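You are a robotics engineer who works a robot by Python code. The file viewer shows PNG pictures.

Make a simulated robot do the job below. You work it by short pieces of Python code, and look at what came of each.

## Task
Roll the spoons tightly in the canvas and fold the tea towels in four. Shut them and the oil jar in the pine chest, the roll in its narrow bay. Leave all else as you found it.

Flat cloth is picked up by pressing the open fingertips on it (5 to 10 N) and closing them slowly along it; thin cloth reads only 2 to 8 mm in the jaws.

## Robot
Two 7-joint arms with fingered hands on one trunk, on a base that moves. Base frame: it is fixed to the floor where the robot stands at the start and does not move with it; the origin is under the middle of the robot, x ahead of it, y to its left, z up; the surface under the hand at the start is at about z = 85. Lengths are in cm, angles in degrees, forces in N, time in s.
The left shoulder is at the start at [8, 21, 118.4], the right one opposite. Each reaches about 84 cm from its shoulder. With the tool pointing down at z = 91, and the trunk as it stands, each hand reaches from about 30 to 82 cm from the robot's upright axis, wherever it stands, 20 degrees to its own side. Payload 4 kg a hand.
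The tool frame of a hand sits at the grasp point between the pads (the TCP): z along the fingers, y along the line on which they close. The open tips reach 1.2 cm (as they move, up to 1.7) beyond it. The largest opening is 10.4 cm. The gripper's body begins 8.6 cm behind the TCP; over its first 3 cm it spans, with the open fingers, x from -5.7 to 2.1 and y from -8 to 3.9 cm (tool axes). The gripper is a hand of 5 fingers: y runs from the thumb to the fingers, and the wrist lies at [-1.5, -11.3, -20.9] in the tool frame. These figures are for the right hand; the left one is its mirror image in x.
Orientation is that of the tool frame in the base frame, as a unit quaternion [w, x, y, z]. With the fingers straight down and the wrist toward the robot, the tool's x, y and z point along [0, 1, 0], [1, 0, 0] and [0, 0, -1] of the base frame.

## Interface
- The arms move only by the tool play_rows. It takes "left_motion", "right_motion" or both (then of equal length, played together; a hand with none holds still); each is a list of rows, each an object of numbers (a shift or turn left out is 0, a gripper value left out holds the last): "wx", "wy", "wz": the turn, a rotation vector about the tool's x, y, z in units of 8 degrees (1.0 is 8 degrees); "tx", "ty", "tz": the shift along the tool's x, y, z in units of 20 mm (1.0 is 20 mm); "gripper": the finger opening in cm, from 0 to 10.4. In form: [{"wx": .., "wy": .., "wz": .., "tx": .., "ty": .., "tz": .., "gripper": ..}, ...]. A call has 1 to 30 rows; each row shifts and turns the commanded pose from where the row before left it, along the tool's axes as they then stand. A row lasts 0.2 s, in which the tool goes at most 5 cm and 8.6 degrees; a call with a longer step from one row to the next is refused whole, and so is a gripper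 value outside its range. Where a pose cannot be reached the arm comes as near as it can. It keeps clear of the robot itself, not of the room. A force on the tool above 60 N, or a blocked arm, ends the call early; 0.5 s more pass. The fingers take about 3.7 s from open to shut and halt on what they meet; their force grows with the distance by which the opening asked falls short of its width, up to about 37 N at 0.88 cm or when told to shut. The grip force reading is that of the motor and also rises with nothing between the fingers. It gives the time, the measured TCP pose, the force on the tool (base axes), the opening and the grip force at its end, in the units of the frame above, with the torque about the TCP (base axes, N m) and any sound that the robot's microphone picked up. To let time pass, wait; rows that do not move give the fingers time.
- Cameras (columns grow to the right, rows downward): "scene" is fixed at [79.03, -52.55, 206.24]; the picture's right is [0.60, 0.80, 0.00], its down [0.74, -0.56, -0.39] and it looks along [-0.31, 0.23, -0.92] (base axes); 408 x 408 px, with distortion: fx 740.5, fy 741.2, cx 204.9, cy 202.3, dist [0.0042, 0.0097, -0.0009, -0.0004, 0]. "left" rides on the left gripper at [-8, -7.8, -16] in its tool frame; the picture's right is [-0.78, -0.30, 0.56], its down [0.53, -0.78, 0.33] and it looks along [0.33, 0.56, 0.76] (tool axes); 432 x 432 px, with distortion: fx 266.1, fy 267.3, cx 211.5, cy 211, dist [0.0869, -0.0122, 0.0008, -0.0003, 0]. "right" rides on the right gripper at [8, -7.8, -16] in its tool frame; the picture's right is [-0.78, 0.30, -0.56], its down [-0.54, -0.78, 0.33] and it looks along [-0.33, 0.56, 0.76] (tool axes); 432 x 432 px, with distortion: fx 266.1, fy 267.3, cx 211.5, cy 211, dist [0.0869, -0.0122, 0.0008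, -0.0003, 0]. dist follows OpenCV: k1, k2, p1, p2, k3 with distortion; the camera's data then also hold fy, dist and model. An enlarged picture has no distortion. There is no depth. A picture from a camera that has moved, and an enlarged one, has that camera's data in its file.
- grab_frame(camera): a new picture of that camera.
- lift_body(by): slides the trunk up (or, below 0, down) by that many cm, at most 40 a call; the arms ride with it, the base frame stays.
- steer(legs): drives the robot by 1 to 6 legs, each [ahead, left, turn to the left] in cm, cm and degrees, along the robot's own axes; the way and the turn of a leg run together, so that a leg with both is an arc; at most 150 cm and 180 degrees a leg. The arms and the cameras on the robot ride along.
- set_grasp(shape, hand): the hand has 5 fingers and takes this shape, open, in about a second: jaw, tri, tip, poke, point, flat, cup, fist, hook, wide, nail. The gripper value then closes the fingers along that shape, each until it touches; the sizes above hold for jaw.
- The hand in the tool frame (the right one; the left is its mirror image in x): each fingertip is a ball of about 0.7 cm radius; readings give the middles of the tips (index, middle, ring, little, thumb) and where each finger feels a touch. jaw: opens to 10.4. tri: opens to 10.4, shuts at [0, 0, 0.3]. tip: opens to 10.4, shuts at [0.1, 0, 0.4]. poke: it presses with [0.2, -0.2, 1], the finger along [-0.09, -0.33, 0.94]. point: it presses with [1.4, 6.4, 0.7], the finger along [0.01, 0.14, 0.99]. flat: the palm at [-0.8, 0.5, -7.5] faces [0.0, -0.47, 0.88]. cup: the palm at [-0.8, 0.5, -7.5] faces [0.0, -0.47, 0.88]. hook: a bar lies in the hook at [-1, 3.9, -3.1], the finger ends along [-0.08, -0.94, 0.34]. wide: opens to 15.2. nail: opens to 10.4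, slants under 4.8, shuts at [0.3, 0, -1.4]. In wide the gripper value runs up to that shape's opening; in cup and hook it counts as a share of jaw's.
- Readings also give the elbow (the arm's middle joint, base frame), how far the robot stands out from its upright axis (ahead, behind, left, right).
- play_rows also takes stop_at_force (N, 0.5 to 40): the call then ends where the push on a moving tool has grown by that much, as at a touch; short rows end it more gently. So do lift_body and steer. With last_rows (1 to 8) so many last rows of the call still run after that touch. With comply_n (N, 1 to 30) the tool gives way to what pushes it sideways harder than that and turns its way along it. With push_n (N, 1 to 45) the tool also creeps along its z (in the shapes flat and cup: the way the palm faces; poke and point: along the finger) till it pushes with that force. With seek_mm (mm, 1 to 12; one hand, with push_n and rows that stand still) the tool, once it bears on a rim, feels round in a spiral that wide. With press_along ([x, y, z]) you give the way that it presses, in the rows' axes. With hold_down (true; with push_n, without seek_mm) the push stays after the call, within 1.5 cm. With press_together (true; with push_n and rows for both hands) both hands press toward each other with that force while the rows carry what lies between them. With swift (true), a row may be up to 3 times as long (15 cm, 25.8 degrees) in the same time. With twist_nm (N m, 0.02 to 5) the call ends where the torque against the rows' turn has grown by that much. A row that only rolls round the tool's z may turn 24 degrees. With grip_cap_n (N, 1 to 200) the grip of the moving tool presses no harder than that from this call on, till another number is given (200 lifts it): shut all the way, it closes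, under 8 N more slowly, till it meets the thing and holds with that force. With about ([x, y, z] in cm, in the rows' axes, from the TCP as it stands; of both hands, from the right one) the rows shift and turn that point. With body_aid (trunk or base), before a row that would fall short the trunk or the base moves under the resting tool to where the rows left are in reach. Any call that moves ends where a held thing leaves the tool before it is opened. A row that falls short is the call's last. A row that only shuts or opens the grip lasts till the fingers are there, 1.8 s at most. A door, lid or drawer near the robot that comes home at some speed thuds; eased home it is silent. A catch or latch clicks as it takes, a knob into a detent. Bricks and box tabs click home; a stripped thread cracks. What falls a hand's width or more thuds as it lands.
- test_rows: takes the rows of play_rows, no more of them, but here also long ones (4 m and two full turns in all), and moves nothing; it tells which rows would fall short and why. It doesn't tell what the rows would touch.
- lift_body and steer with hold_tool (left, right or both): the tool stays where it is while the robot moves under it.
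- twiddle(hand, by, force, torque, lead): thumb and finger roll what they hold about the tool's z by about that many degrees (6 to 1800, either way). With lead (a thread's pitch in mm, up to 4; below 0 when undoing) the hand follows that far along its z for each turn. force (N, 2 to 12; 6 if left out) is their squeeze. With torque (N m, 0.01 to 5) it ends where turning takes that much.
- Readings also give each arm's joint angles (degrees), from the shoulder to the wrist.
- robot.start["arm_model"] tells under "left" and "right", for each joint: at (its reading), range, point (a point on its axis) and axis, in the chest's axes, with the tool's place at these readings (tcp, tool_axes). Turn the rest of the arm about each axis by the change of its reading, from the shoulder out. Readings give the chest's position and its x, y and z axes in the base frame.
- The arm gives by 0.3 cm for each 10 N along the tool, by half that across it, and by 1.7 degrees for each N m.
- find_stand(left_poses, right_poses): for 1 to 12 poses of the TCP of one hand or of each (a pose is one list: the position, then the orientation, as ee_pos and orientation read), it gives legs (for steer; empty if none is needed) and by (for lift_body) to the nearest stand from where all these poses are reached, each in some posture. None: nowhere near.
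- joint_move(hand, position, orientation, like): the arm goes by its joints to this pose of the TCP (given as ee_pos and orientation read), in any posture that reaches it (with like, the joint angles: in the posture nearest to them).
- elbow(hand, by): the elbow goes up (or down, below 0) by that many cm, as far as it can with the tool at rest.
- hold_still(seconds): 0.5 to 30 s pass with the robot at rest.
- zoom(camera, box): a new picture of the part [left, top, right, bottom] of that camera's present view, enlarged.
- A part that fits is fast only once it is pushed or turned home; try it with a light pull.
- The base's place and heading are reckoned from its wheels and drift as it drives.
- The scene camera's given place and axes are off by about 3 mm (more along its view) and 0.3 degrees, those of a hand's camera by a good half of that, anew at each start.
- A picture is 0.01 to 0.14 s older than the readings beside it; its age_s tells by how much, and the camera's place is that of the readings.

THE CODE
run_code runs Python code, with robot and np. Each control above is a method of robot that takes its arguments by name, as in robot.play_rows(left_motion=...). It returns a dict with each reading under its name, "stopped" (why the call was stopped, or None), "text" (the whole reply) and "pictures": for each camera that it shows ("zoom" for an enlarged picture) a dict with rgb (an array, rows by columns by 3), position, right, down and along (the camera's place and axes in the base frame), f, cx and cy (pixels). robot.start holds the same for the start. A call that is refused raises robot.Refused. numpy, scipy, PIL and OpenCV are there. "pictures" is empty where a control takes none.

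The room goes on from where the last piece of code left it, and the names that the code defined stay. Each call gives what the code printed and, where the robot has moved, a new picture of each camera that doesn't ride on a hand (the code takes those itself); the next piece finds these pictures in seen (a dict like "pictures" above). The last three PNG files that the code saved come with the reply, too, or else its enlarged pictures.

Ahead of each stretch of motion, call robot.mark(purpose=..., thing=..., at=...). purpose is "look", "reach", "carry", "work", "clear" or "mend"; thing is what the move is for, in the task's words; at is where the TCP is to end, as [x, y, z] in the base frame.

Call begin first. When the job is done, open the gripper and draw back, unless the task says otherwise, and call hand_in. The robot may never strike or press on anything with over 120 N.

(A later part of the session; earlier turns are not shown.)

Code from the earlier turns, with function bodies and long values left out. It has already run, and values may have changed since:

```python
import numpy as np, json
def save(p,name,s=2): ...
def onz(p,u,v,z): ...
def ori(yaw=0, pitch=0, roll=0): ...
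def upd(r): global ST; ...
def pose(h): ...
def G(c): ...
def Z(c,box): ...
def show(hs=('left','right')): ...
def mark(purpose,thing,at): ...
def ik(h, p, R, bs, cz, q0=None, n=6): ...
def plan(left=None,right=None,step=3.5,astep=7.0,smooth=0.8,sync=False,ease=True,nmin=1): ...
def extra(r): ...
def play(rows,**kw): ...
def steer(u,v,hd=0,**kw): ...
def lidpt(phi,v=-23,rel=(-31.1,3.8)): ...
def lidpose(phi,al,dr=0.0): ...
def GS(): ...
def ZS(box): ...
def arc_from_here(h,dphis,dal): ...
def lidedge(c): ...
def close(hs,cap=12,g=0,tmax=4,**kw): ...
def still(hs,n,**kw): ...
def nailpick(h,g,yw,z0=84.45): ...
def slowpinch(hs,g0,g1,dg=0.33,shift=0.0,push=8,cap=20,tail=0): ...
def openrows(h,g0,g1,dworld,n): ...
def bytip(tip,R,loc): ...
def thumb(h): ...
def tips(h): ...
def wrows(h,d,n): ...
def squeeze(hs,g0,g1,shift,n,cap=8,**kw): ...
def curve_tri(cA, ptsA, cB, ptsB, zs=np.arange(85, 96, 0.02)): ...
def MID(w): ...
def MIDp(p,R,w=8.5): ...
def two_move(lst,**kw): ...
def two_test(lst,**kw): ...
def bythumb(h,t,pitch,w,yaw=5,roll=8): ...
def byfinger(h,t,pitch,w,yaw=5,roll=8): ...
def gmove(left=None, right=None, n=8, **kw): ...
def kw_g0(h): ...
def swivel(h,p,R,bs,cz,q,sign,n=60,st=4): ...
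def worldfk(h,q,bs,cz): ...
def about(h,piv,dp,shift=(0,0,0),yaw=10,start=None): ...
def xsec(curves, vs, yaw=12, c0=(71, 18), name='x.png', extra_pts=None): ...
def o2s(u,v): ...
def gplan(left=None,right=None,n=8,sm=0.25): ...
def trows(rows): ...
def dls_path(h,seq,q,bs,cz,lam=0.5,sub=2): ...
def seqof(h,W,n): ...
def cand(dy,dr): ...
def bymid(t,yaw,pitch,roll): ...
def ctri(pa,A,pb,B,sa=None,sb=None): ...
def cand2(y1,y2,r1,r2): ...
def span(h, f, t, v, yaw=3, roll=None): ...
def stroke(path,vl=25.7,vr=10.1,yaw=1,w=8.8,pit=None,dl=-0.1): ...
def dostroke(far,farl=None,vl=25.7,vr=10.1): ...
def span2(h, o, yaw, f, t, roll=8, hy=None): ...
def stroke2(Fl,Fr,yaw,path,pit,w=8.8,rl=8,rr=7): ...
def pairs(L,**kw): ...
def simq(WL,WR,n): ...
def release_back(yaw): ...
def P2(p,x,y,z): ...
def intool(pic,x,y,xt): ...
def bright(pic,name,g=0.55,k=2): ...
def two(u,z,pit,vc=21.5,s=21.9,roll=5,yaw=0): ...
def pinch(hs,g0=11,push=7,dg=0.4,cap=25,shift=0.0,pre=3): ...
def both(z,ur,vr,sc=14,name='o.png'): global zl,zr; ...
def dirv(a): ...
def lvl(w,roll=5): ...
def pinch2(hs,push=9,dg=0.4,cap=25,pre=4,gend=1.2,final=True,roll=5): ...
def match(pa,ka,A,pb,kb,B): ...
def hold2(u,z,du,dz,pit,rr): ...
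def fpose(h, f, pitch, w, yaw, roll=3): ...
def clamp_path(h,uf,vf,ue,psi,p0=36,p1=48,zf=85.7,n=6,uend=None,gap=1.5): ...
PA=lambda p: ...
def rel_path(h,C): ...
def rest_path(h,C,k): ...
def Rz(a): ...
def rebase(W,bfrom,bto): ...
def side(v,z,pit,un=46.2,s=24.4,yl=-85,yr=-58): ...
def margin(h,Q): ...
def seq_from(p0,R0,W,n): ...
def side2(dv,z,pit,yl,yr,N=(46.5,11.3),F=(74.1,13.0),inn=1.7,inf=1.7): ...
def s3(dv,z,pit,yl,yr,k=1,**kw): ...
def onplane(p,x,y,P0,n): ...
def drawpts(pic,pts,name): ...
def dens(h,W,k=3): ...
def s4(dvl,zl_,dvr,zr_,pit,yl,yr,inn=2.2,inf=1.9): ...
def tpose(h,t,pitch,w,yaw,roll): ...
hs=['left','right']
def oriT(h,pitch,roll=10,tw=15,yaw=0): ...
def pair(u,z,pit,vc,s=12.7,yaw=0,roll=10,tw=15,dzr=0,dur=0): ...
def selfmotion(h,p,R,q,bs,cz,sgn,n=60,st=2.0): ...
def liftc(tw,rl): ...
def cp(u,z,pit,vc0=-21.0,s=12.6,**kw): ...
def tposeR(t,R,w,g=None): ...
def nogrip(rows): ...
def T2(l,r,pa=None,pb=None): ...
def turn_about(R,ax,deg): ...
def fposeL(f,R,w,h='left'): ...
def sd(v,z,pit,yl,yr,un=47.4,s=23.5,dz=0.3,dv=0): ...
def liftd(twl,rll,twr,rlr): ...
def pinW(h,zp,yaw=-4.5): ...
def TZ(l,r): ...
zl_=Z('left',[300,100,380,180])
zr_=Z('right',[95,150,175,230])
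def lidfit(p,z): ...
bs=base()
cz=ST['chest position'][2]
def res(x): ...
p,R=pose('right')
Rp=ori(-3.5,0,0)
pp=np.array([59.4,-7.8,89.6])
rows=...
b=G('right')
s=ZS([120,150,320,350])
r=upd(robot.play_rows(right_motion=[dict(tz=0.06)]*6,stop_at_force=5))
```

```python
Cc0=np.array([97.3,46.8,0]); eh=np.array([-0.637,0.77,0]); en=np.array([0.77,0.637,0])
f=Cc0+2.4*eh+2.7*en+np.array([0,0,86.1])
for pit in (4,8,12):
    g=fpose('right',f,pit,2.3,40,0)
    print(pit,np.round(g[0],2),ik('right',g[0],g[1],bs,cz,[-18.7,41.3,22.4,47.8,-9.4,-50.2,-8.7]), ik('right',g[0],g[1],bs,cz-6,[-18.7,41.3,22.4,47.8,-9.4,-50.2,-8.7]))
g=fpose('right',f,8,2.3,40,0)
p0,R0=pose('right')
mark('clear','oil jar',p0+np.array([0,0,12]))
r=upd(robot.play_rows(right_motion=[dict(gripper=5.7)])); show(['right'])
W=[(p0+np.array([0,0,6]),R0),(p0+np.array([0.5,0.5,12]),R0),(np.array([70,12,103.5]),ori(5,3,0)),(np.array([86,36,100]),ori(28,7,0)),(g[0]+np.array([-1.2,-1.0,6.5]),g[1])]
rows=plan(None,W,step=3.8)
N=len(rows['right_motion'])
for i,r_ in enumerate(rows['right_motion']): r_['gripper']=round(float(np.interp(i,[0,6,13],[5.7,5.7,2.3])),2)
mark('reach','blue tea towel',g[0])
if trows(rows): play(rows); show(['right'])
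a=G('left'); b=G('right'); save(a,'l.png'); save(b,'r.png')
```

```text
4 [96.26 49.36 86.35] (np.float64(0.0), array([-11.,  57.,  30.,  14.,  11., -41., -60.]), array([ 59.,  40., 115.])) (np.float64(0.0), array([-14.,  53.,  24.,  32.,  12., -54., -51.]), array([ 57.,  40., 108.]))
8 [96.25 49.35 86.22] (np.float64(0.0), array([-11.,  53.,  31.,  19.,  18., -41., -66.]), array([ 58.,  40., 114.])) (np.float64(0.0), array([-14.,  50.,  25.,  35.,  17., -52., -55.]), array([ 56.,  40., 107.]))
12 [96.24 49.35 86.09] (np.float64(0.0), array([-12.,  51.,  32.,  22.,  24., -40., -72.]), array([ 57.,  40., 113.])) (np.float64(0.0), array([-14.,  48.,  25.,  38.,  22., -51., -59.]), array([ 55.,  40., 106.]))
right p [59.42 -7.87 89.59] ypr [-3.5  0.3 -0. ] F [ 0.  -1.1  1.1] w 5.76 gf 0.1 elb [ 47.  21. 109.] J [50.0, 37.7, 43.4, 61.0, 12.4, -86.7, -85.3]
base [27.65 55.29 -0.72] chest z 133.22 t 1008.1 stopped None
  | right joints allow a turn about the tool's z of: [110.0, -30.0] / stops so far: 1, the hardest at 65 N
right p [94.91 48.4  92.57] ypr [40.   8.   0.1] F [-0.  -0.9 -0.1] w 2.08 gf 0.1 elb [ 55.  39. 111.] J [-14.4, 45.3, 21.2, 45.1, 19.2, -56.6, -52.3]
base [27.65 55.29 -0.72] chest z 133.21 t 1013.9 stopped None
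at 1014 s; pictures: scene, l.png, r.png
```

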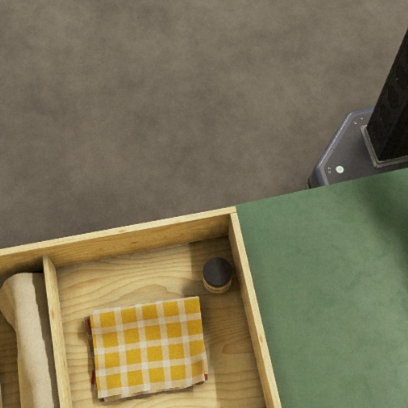

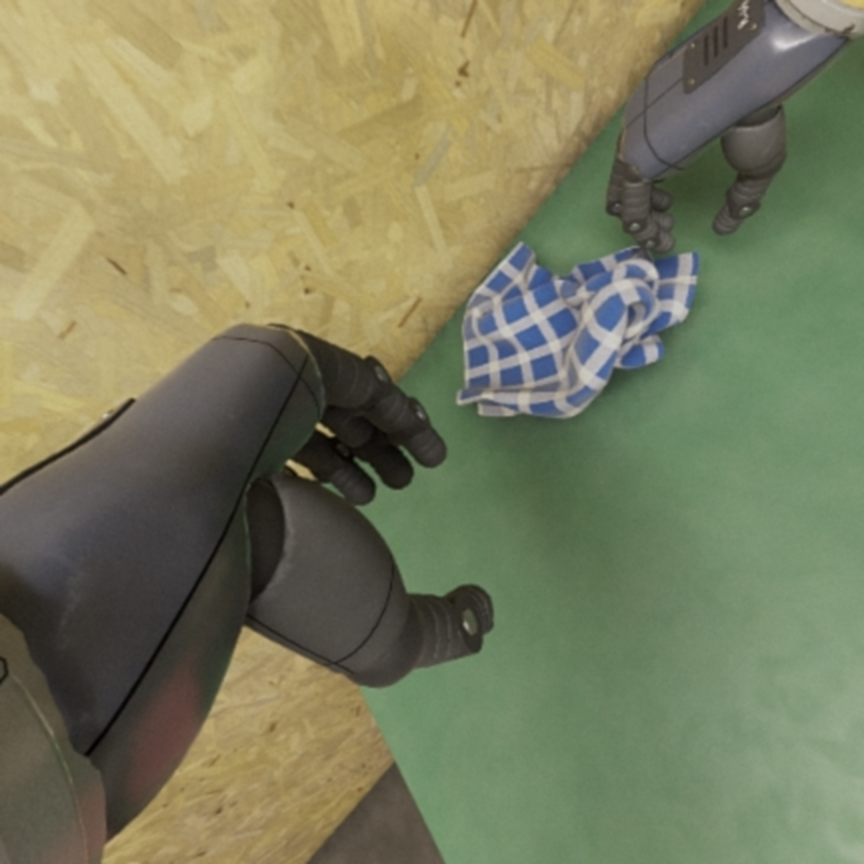

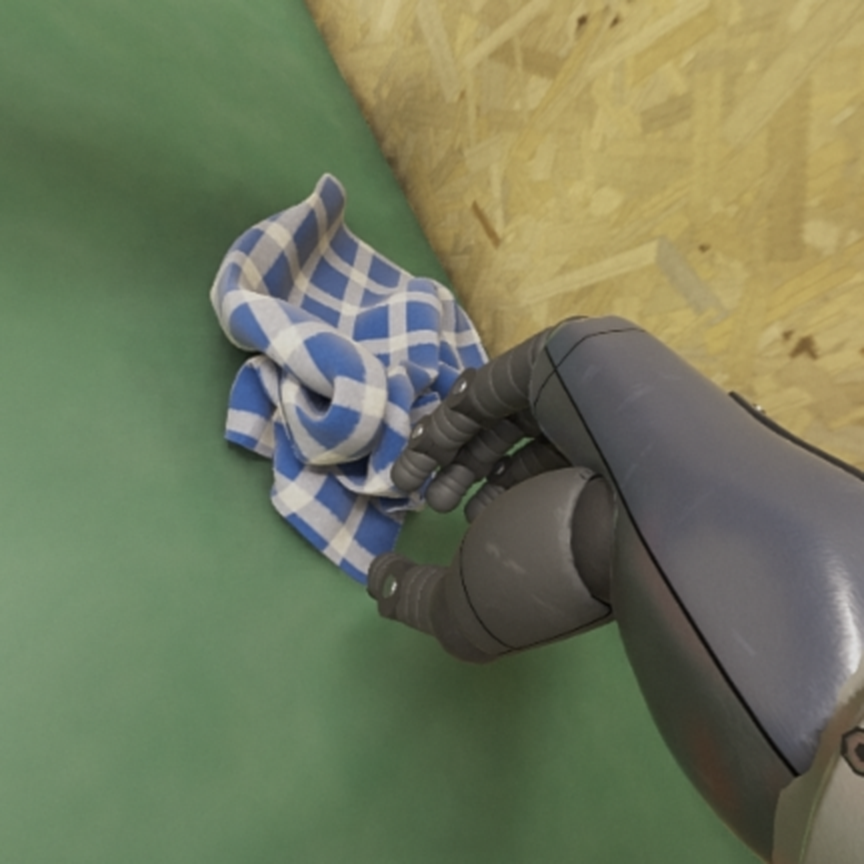

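```python
zr2=Z('right',[115,195,225,305]); 
g=fpose('right',f,8,2.3,40,0)
def tipsat(p,R,w,h='right'):
    sx=1 if h=='right' else -1
    T=np.array([[0.6*sx,w/2+0.7,0.4],[-1.1*sx,w/2+0.7,0.4],[-2.75*sx,w/2+0.85,0],[0,-w/2-0.8,0.3]]); return p+T@R.T
TT=tipsat(*g); print(TT.round(1))
drawpts(zr2,list(TT-np.array([0,0,0.3])),'zr.png'); drawpts(zl_,list(TT-np.array([0,0,0.3])),'zl.png'); drawpts(zr_,list(TT-np.array([0,0,0.3])),'zr0.png')
```

```text
[[97.3 51.  86.1]
 [98.4 49.7 86.1]
 [99.5 48.5 86.5]
 [94.8 48.1 85.7]]
at 1014 s; pictures: zr.png, zl.png, zr0.png
```

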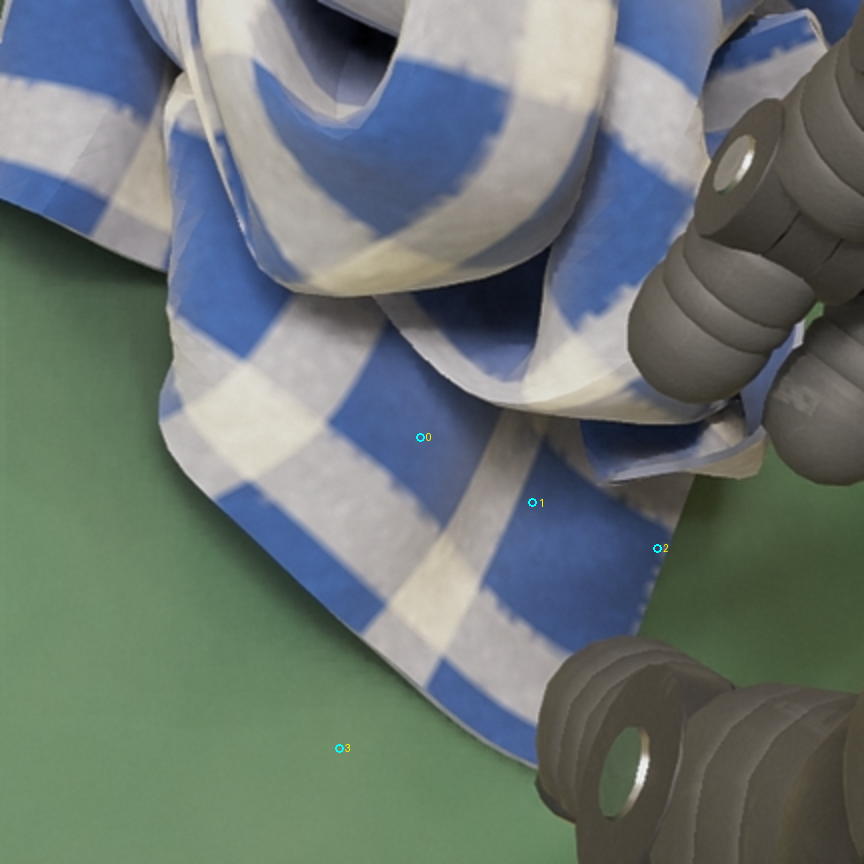

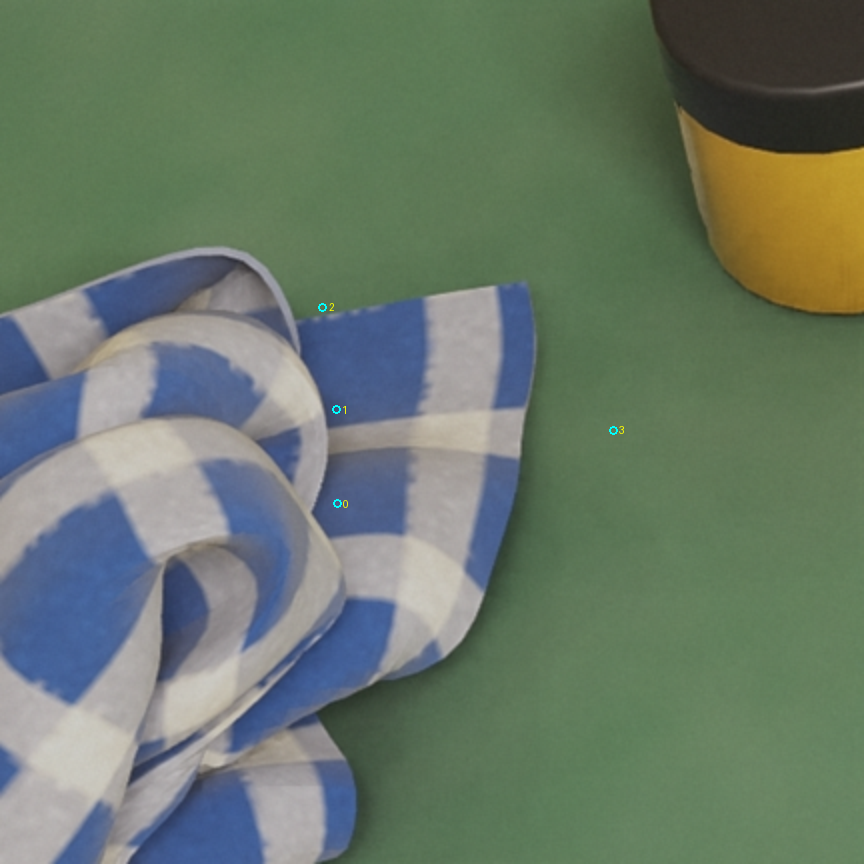

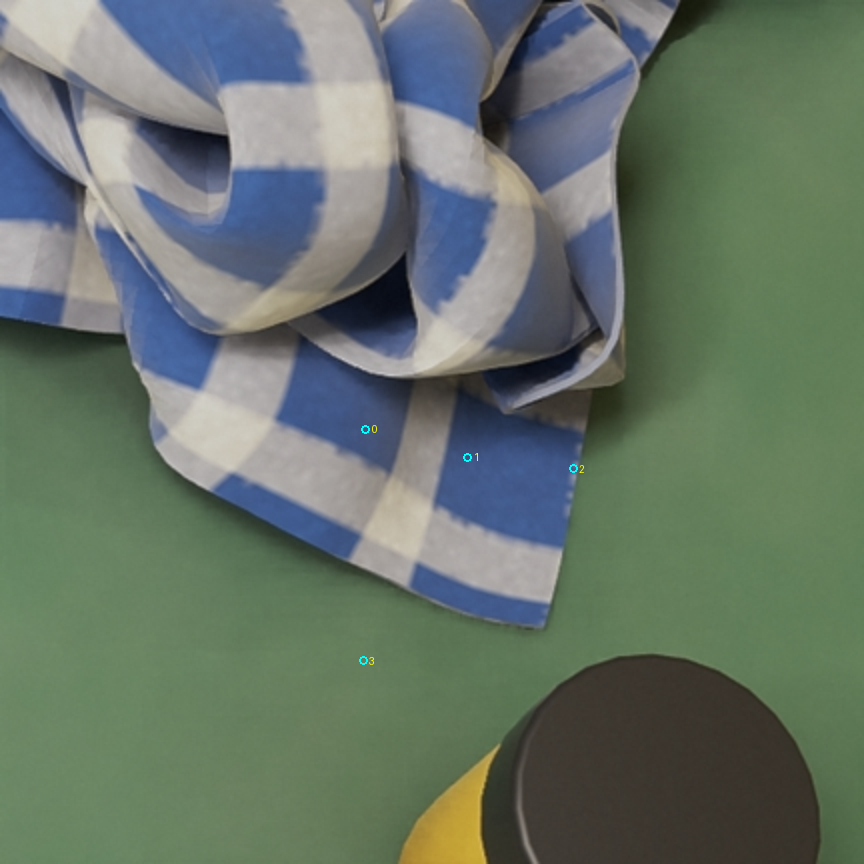

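```python
g=fpose('right',f,6,2.3,40,0)
W=[(g[0]-1.9*en+np.array([0,0,2.6]),g[1],2.3),(g[0]-0.7*en+np.array([0,0,1.3]),g[1],2.3),(g[0]+np.array([0,0,0.3]),g[1],2.3)]
rows=nogrip(gplan(None,W,n=6))
if trows(rows): play(rows); show(['right'])
print(np.round(tips('right'),1))
zl2=Z('left',[300,100,380,180]); zr2=Z('right',[130,190,270,330]); save(zl2,'zl.png'); save(zr2,'zr.png')
```

```text
| right joints allow a turn about the tool's z of: [80.0, -10.0] / stops so far: 1, the hardest at 65 N
right p [96.29 49.41 86.61] ypr [40.   5.7 -0.2] F [ 0.8 -0.8  1.6] w 2.08 gf 0.1 elb [ 57.  39. 113.] J [-11.7, 52.0, 20.8, 22.5, 20.0, -43.1, -58.0]
base [27.65 55.29 -0.72] chest z 133.21 t 1015.7 stopped None
[[ 97.4  51.   86.4]
 [ 98.5  49.8  86.4]
 [ 99.5  48.6  86.8]
 [100.5  47.4  88.1]
 [ 94.9  48.2  86.1]]
at 1016 s; pictures: scene, zl.png, zr.png
```

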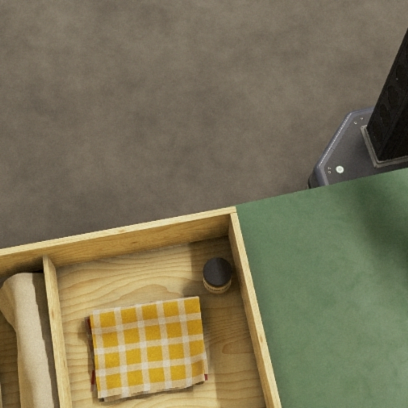

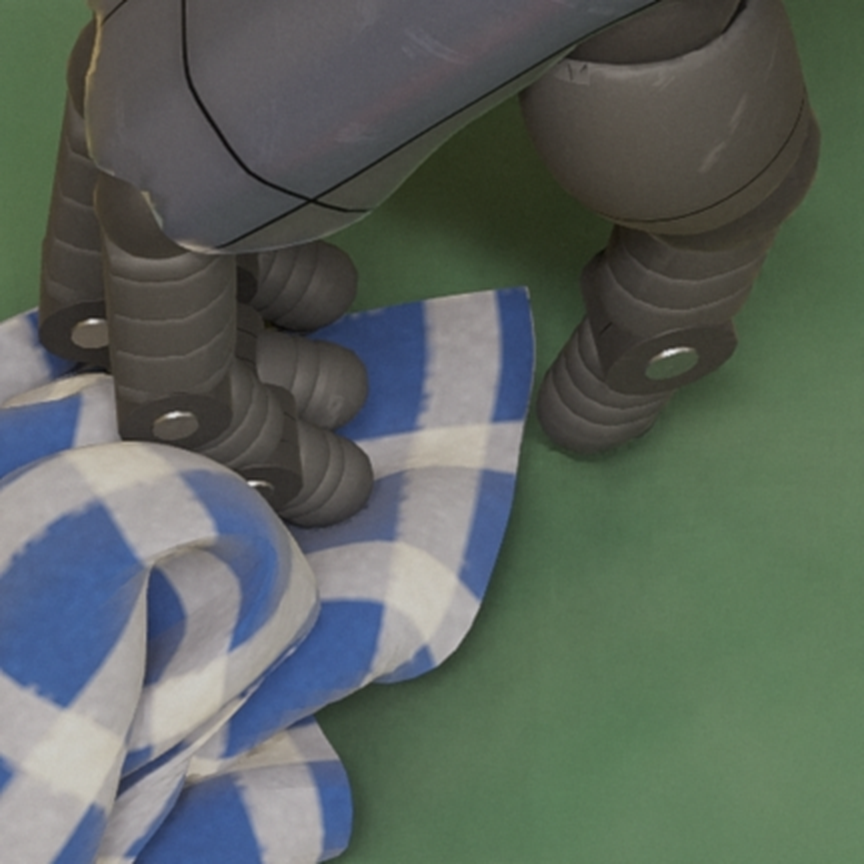

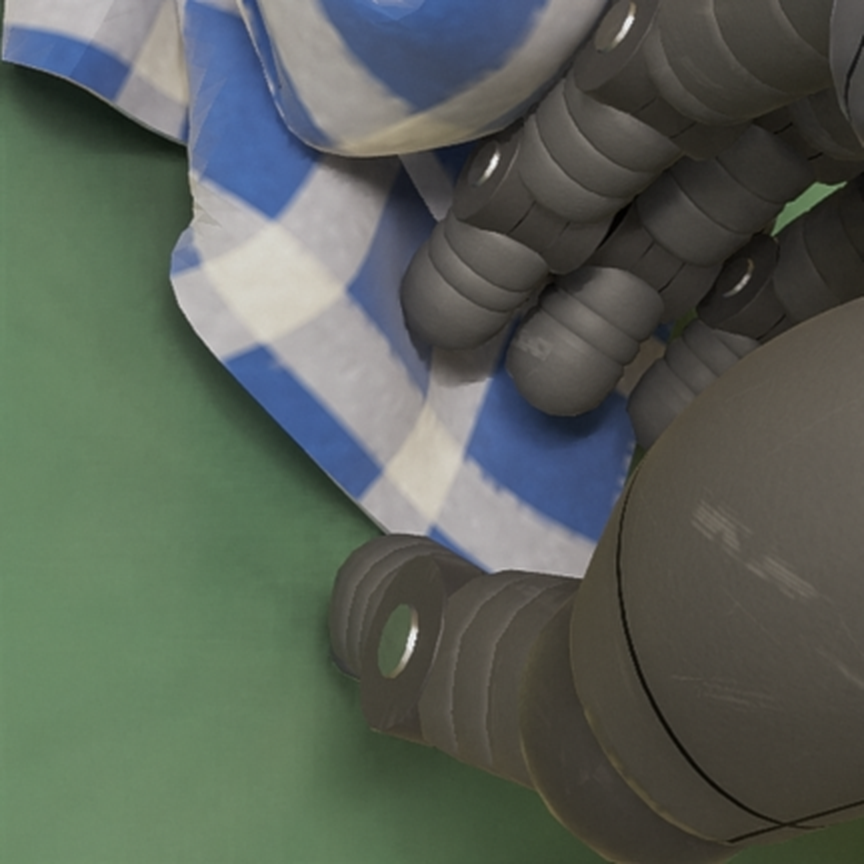

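```python
mark('work','blue tea towel',g[0])
r=upd(robot.play_rows(right_motion=[dict(tz=0.05)]*3+[dict(tz=0)]*2,push_n=4,press_along=PA(6))); show(['right']); print(np.round(tips('right'),1))
r=upd(robot.play_rows(right_motion=[dict(gripper=x,tx=0.0001) for x in (1.75,1.4,1.05)]+[dict(tz=0)],push_n=4,press_along=PA(6),grip_cap_n=15)); extra(r); show(['right']); print(np.round(tips('right'),1))
zl2=Z('left',[300,100,380,180]); zr2=Z('right',[130,190,270,330]); save(zl2,'zl.png'); save(zr2,'zr.png')
```

```text
right p [96.29 49.38 86.39] ypr [40.   5.7 -0.2] F [-0.3 -1.2  5.5] w 2.33 gf 0.0 elb [ 57.  39. 113.] J [-11.5, 52.3, 20.8, 21.4, 20.2, -42.5, -58.5]
base [27.65 55.29 -0.72] chest z 133.21 t 1017.2 stopped None
[[ 97.4  51.   86.2]
 [ 98.5  49.8  86.2]
 [ 99.4  48.6  86.5]
 [100.5  47.3  87.9]
 [ 94.9  48.2  85.9]]
  | right joints allow a turn about the tool's z of: [80.0, -10.0] / stops so far: 1, the hardest at 65 N / stopped in row 4 (right hand): the held thing left the tool; the commanded pose is now the measured one
right p [96.43 49.49 86.28] ypr [40.   5.8 -0.1] F [0.1 1.7 6.5] w 1.0 gf 0.1 elb [ 58.  39. 114.] J [-11.3, 52.8, 20.9, 20.2, 20.5, -41.7, -59.0]
base [27.65 55.29 -0.72] chest z 133.21 t 1019.4 stopped stopped in row 4 (right hand): the held thing left the tool; the commanded pose is now the measured one
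[[ 97.1  50.9  85.9]
 [ 98.2  49.5  86. ]
 [ 99.2  48.2  86.4]
 [100.2  47.2  87.6]
 [ 95.7  48.9  86. ]]
at 1020 s; pictures: scene, zl.png, zr.png
```

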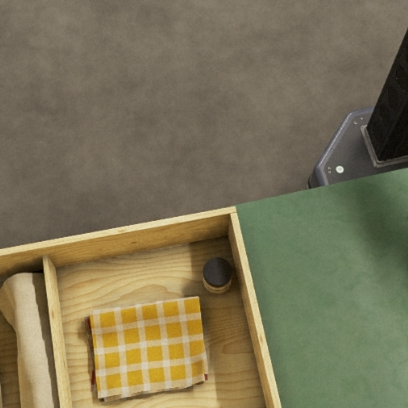

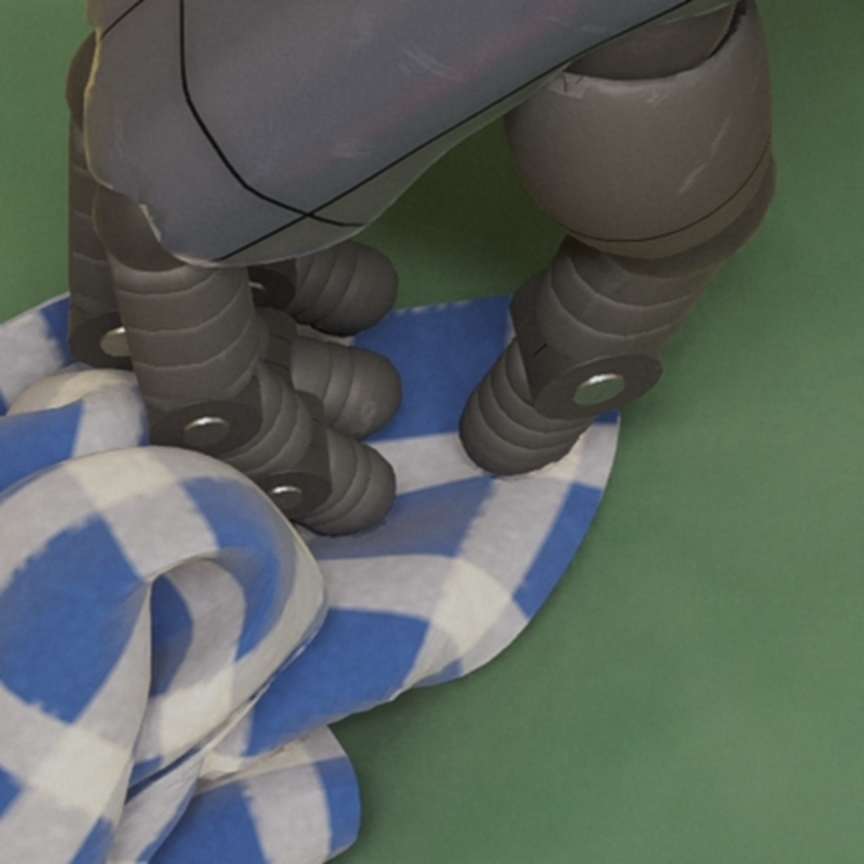

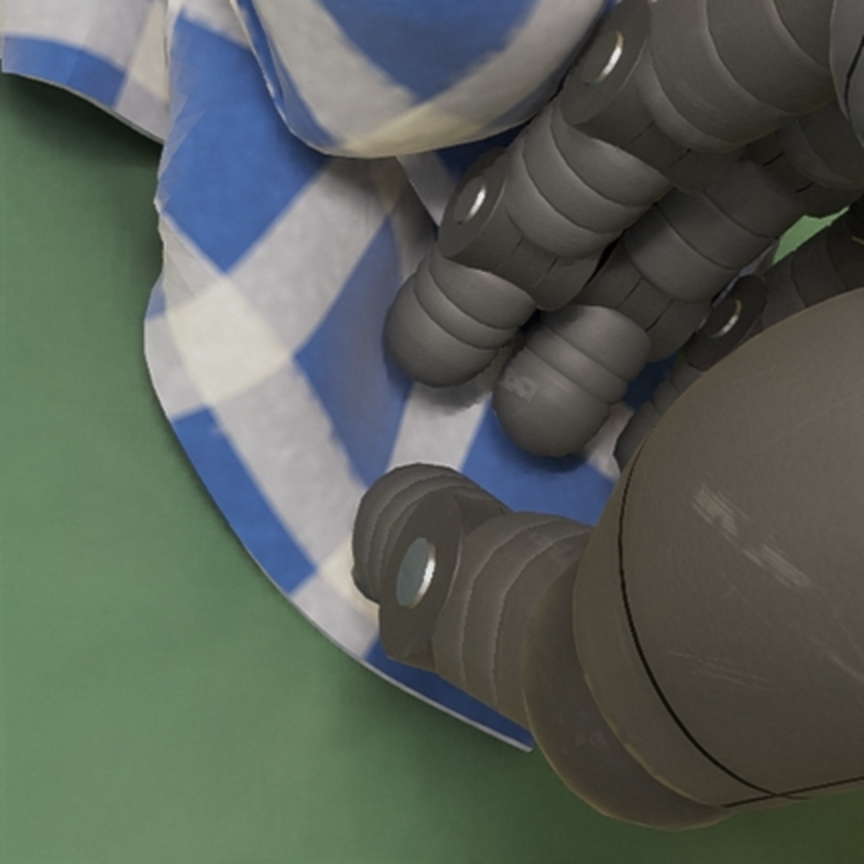

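```python
p0,R0=pose('right')
mark('work','blue tea towel',(54.5,43.3,86.3))
W=[(np.array([92.5,46.2,p0[2]]),ori(28,5.8,0)),(np.array([88.3,43.6,p0[2]]),ori(14,5.8,0))]
rows=plan(None,W,step=1.2,astep=3.0)
print(len(rows['right_motion']))
if trows(rows): r=play(rows,push_n=6,press_along=PA(6)); show(['right']); print(np.round(tips('right'),1))
a=G('left'); b=G('right'); save(a,'l.png'); save(b,'r.png')
```

```text
10
  | right joints allow a turn about the tool's z of: [100.0, -80.0] / stops so far: 1, the hardest at 65 N
right p [88.21 43.59 86.39] ypr [13.9  6.3 -0. ] F [ 2.6 -0.2  6.2] w 1.18 gf 0.0 elb [ 45.  39. 105.] J [-23.6, 24.6, 24.6, 65.2, 2.7, -45.9, -18.8]
base [27.65 55.29 -0.72] chest z 133.21 t 1022.2 stopped None
[[89.3 44.4 86.1]
 [89.7 42.8 86.1]
 [90.1 41.3 86.6]
 [90.6 39.9 87.7]
 [87.  43.3 86. ]]
at 1022 s; pictures: scene, l.png, r.png
```

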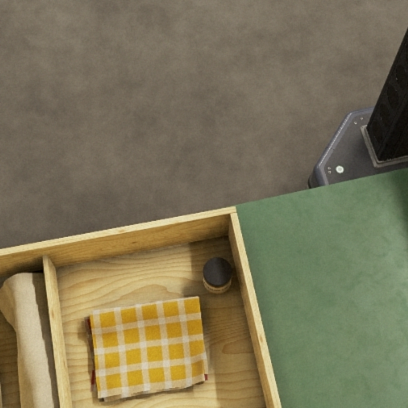

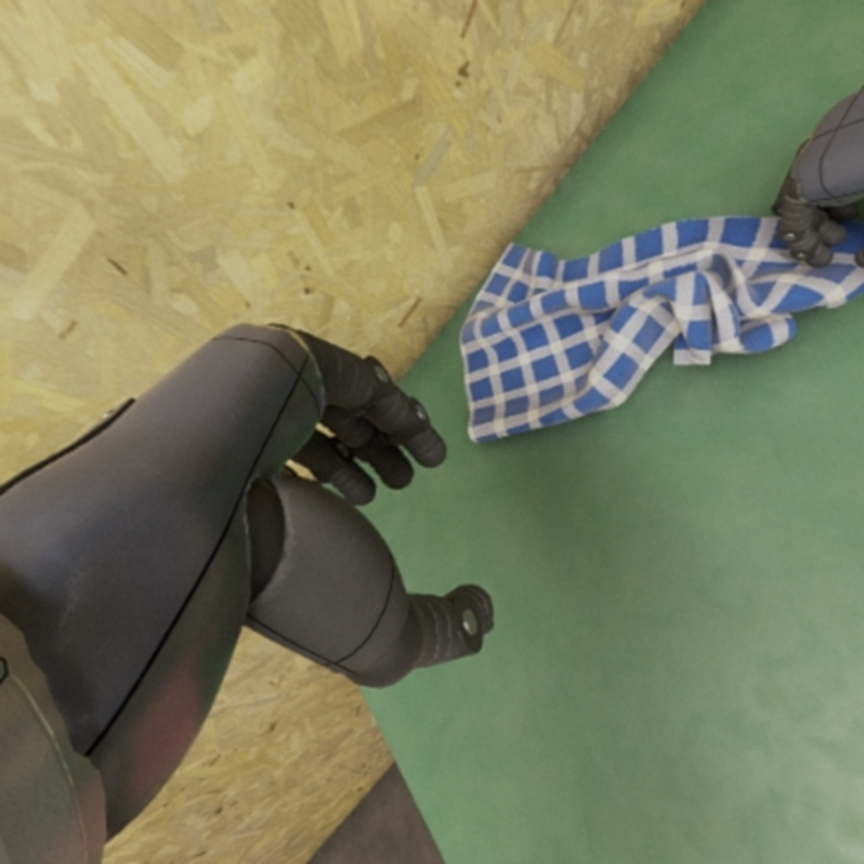

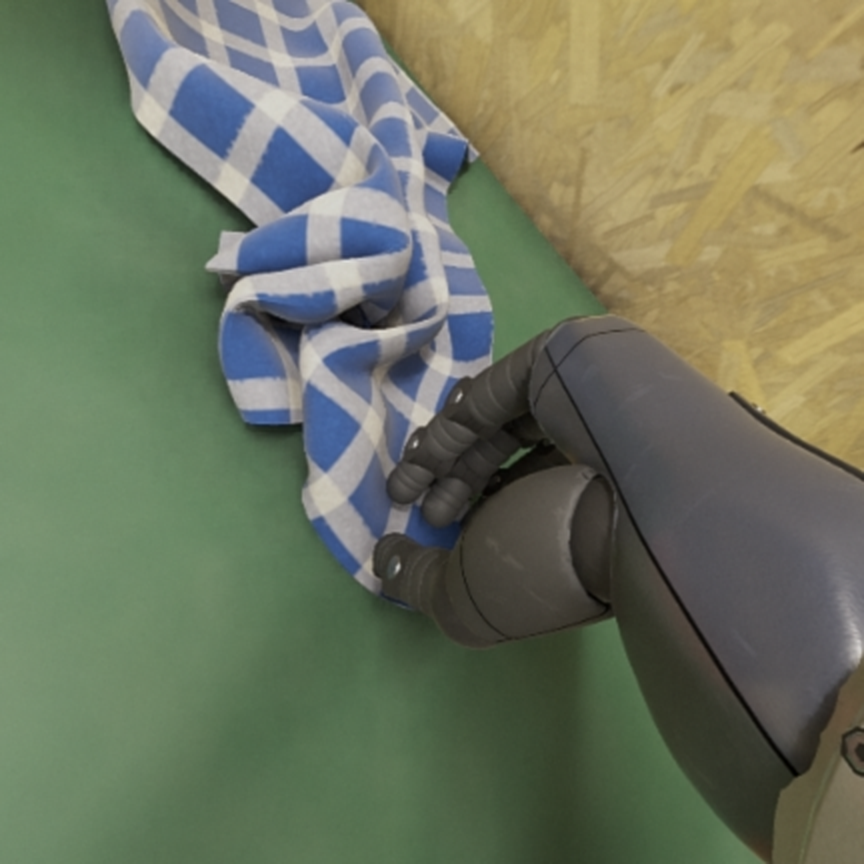

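```python
r=steer(-6.0,55.3,-0.7); show(hs); print(np.round(tips('right'),1))
a=G('left'); b=G('right'); save(a,'l.png'); save(b,'r.png')
both(85.5,(42,95),(32,78),14,'both.png')
```

```text
| stops so far: 1, the hardest at 65 N
left p [ 49.55  71.14 112.04] ypr [-20.3  -0.1   0. ] F [-1.5  1.   2.7] w 4.47 gf 0.2 elb [ 20.  93. 116.] J [40.1, 58.2, -56.7, 96.4, 46.0, -85.9, 14.8]
right p [54.34 43.58 86.42] ypr [13.8  5.8  0.1] F [-1.  -0.4  7.5] w 1.21 gf 0.1 elb [ 12.  39. 105.] J [-23.4, 24.9, 24.6, 65.0, 2.6, -46.6, -18.7]
base [-5.87 54.89 -0.82] chest z 133.21 t 1025.2 stopped None
[[55.5 44.4 86.1]
 [55.8 42.8 86.1]
 [56.3 41.2 86.6]
 [56.7 39.8 87.7]
 [53.  43.3 86. ]]
at 1025 s; pictures: scene, l.png, r.png, both.png
```

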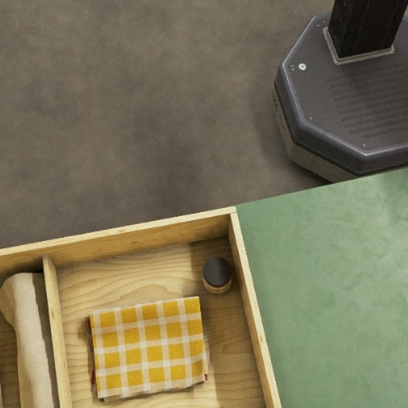

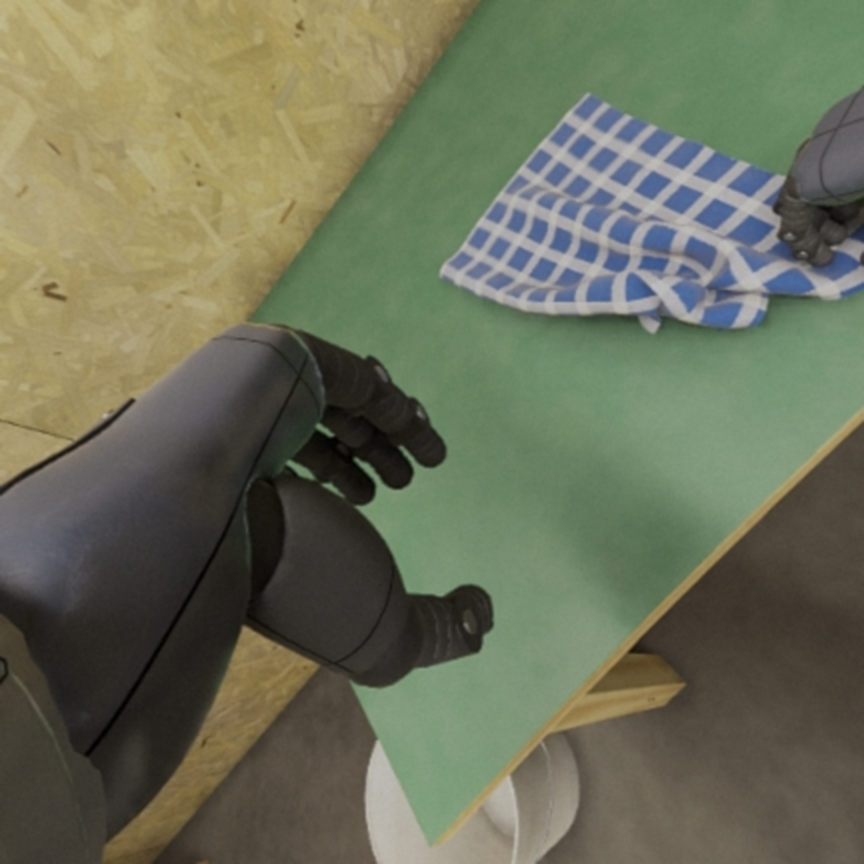

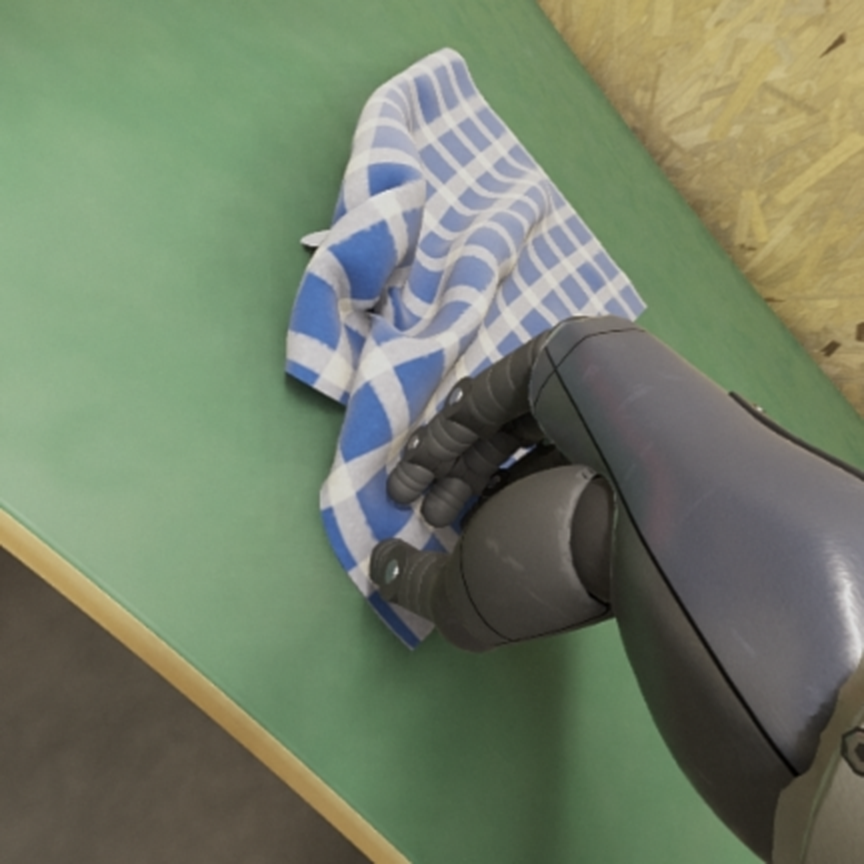

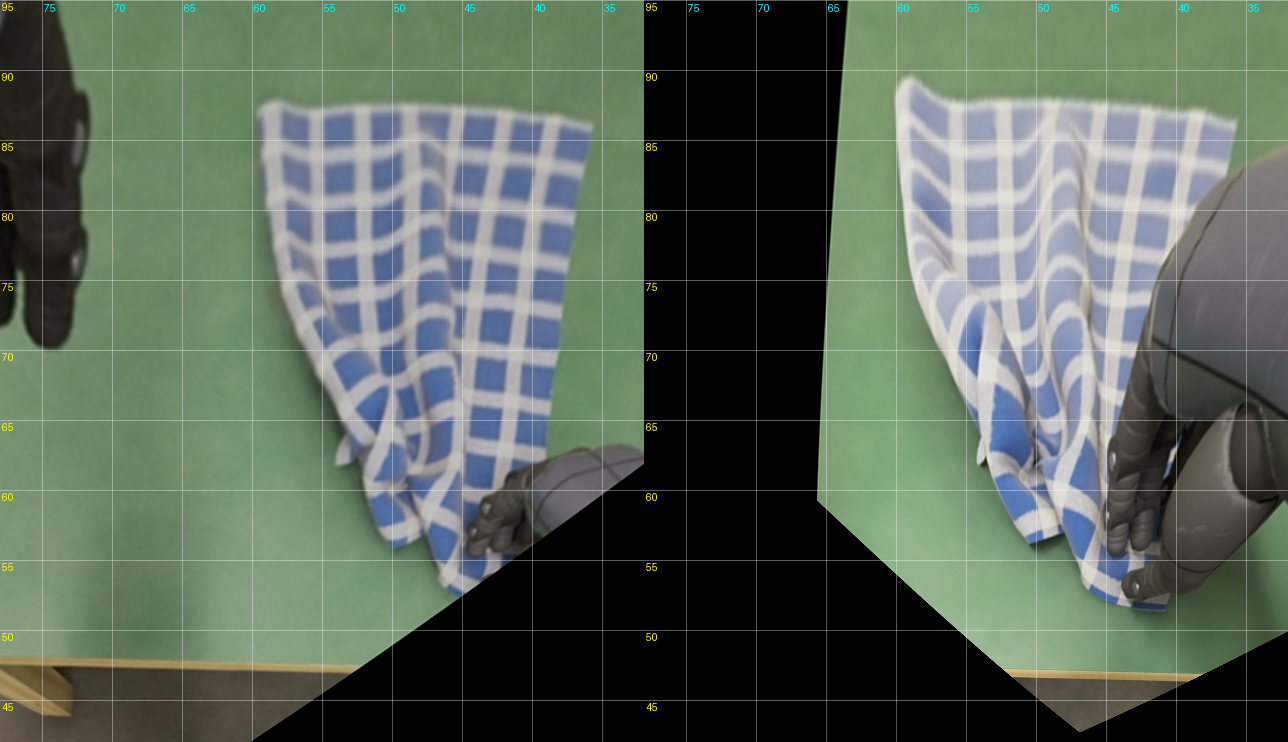

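```python
za=Z('left',[295,85,431,221]); zb=Z('right',[115,80,275,240]); save(za,'za.png'); save(zb,'zb.png')
print('edge', onz(b,0,507/2,85).round(2), onz(b,410/2,862/2,85).round(2), onz(a,862/2,412/2,85).round(2), onz(a,435/2,846/2,85).round(2))
print('C', onz(b,413/2,650/2,85.4).round(2), 'hem', onz(b,370/2,600/2,85.4).round(2))
```

```text
edge [47.38 52.52 85.  ] [46.99 37.76 85.  ] [47.36 52.34 85.  ] [48.47 95.24 85.  ]
C [51.47 40.74 85.4 ] hem [51.74 43.   85.4 ]
at 1025 s; pictures: za.png, zb.png
```

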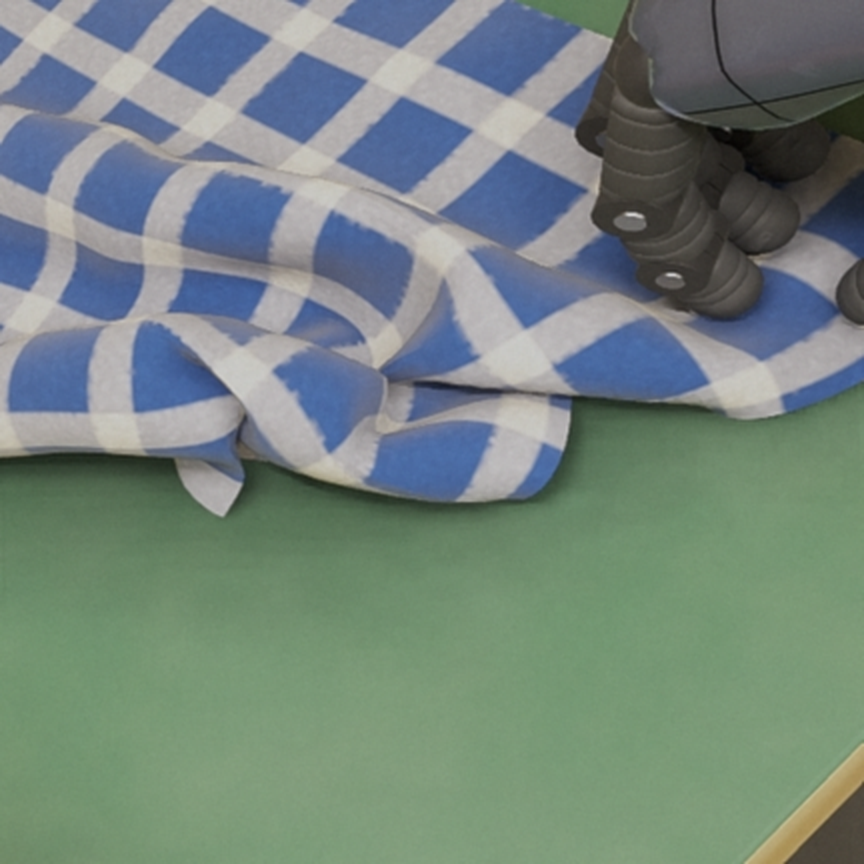

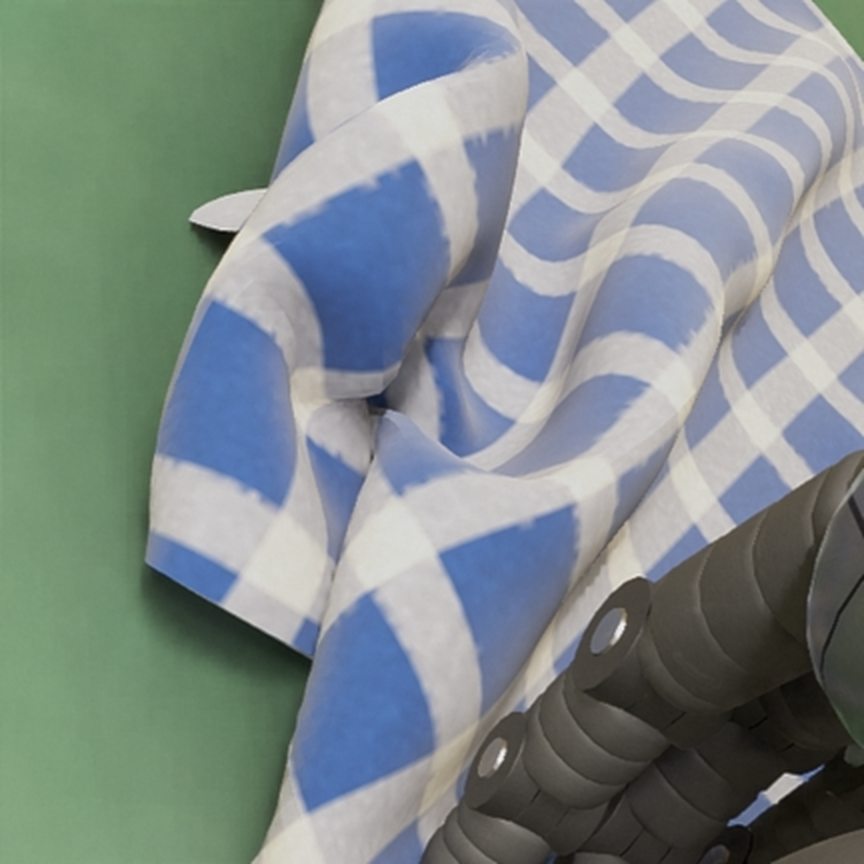

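```python
p0,R0=pose('right')
mark('work','blue tea towel',p0+np.array([-5.75,0,0]))
rows=plan(None,[(p0+np.array([-5.75,0,0]),R0)],step=1.2)
r=play(rows,push_n=6,press_along=PA(6)); show(['right'])
T=tips('right'); f0=(np.array(T[0])+np.array(T[1]))/2; print(f0)
W=[fpose('right',f0+np.array([0,0,1.0]),7,2.4,15,0),fpose('right',(49.2,43.2,87.2),12,4.2,18,0),fpose('right',(48.7,42.9,87.0),25,4.3,21,0),fpose('right',(48.7,42.8,86.9),36,4.2,22,0)]
simq(None,W,12)
mark('reach','blue tea towel',W[-1][0])
rows=gplan(None,W,n=10)
if trows(rows): play(rows); show(['right']); print(np.round(tips('right'),1))
a=G('left'); b=G('right'); save(a,'l.png'); save(b,'r.png')
```

```text
| right joints allow a turn about the tool's z of: [140.0, -120.0] / stops so far: 1, the hardest at 65 N
right p [48.79 43.57 86.34] ypr [14.   6.1 -0.1] F [ 1.7 -0.9  6.1] w 1.22 gf 0.0 elb [  6.  37. 104.] J [-27.9, 13.4, 23.7, 78.5, 3.9, -48.4, -13.6]
base [-5.87 54.89 -0.82] chest z 133.21 t 1027.0 stopped None
[50.08 43.6  86.05]
right
[[-28.  12.  24.  81.   6. -49. -15.]
 [-27.   6.  24.  85.  15. -43. -23.]
 [-26.  -2.  24.  82.  44. -27. -50.]
 [-26.  -4.  26.  75.  92. -22. -97.]]
  | right joints allow a turn about the tool's z of: [330.0, -290.0] / stops so far: 1, the hardest at 65 N
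right p [46.16 42.12 85.23] ypr [22.  35.6  0.2] F [0.4 0.1 0.1] w 4.33 gf 0.0 elb [ -2.  33. 103.] J [-25.6, -4.3, 25.1, 75.1, 92.2, -21.8, -97.3]
base [-5.87 54.89 -0.82] chest z 133.21 t 1030.1 stopped None
[[48.3 43.6 86.5]
 [49.  42.  86.6]
 [49.4 40.5 86.9]
 [49.4 38.9 88. ]
 [44.1 41.2 83.3]]
at 1030 s; pictures: scene, l.png, r.png
```

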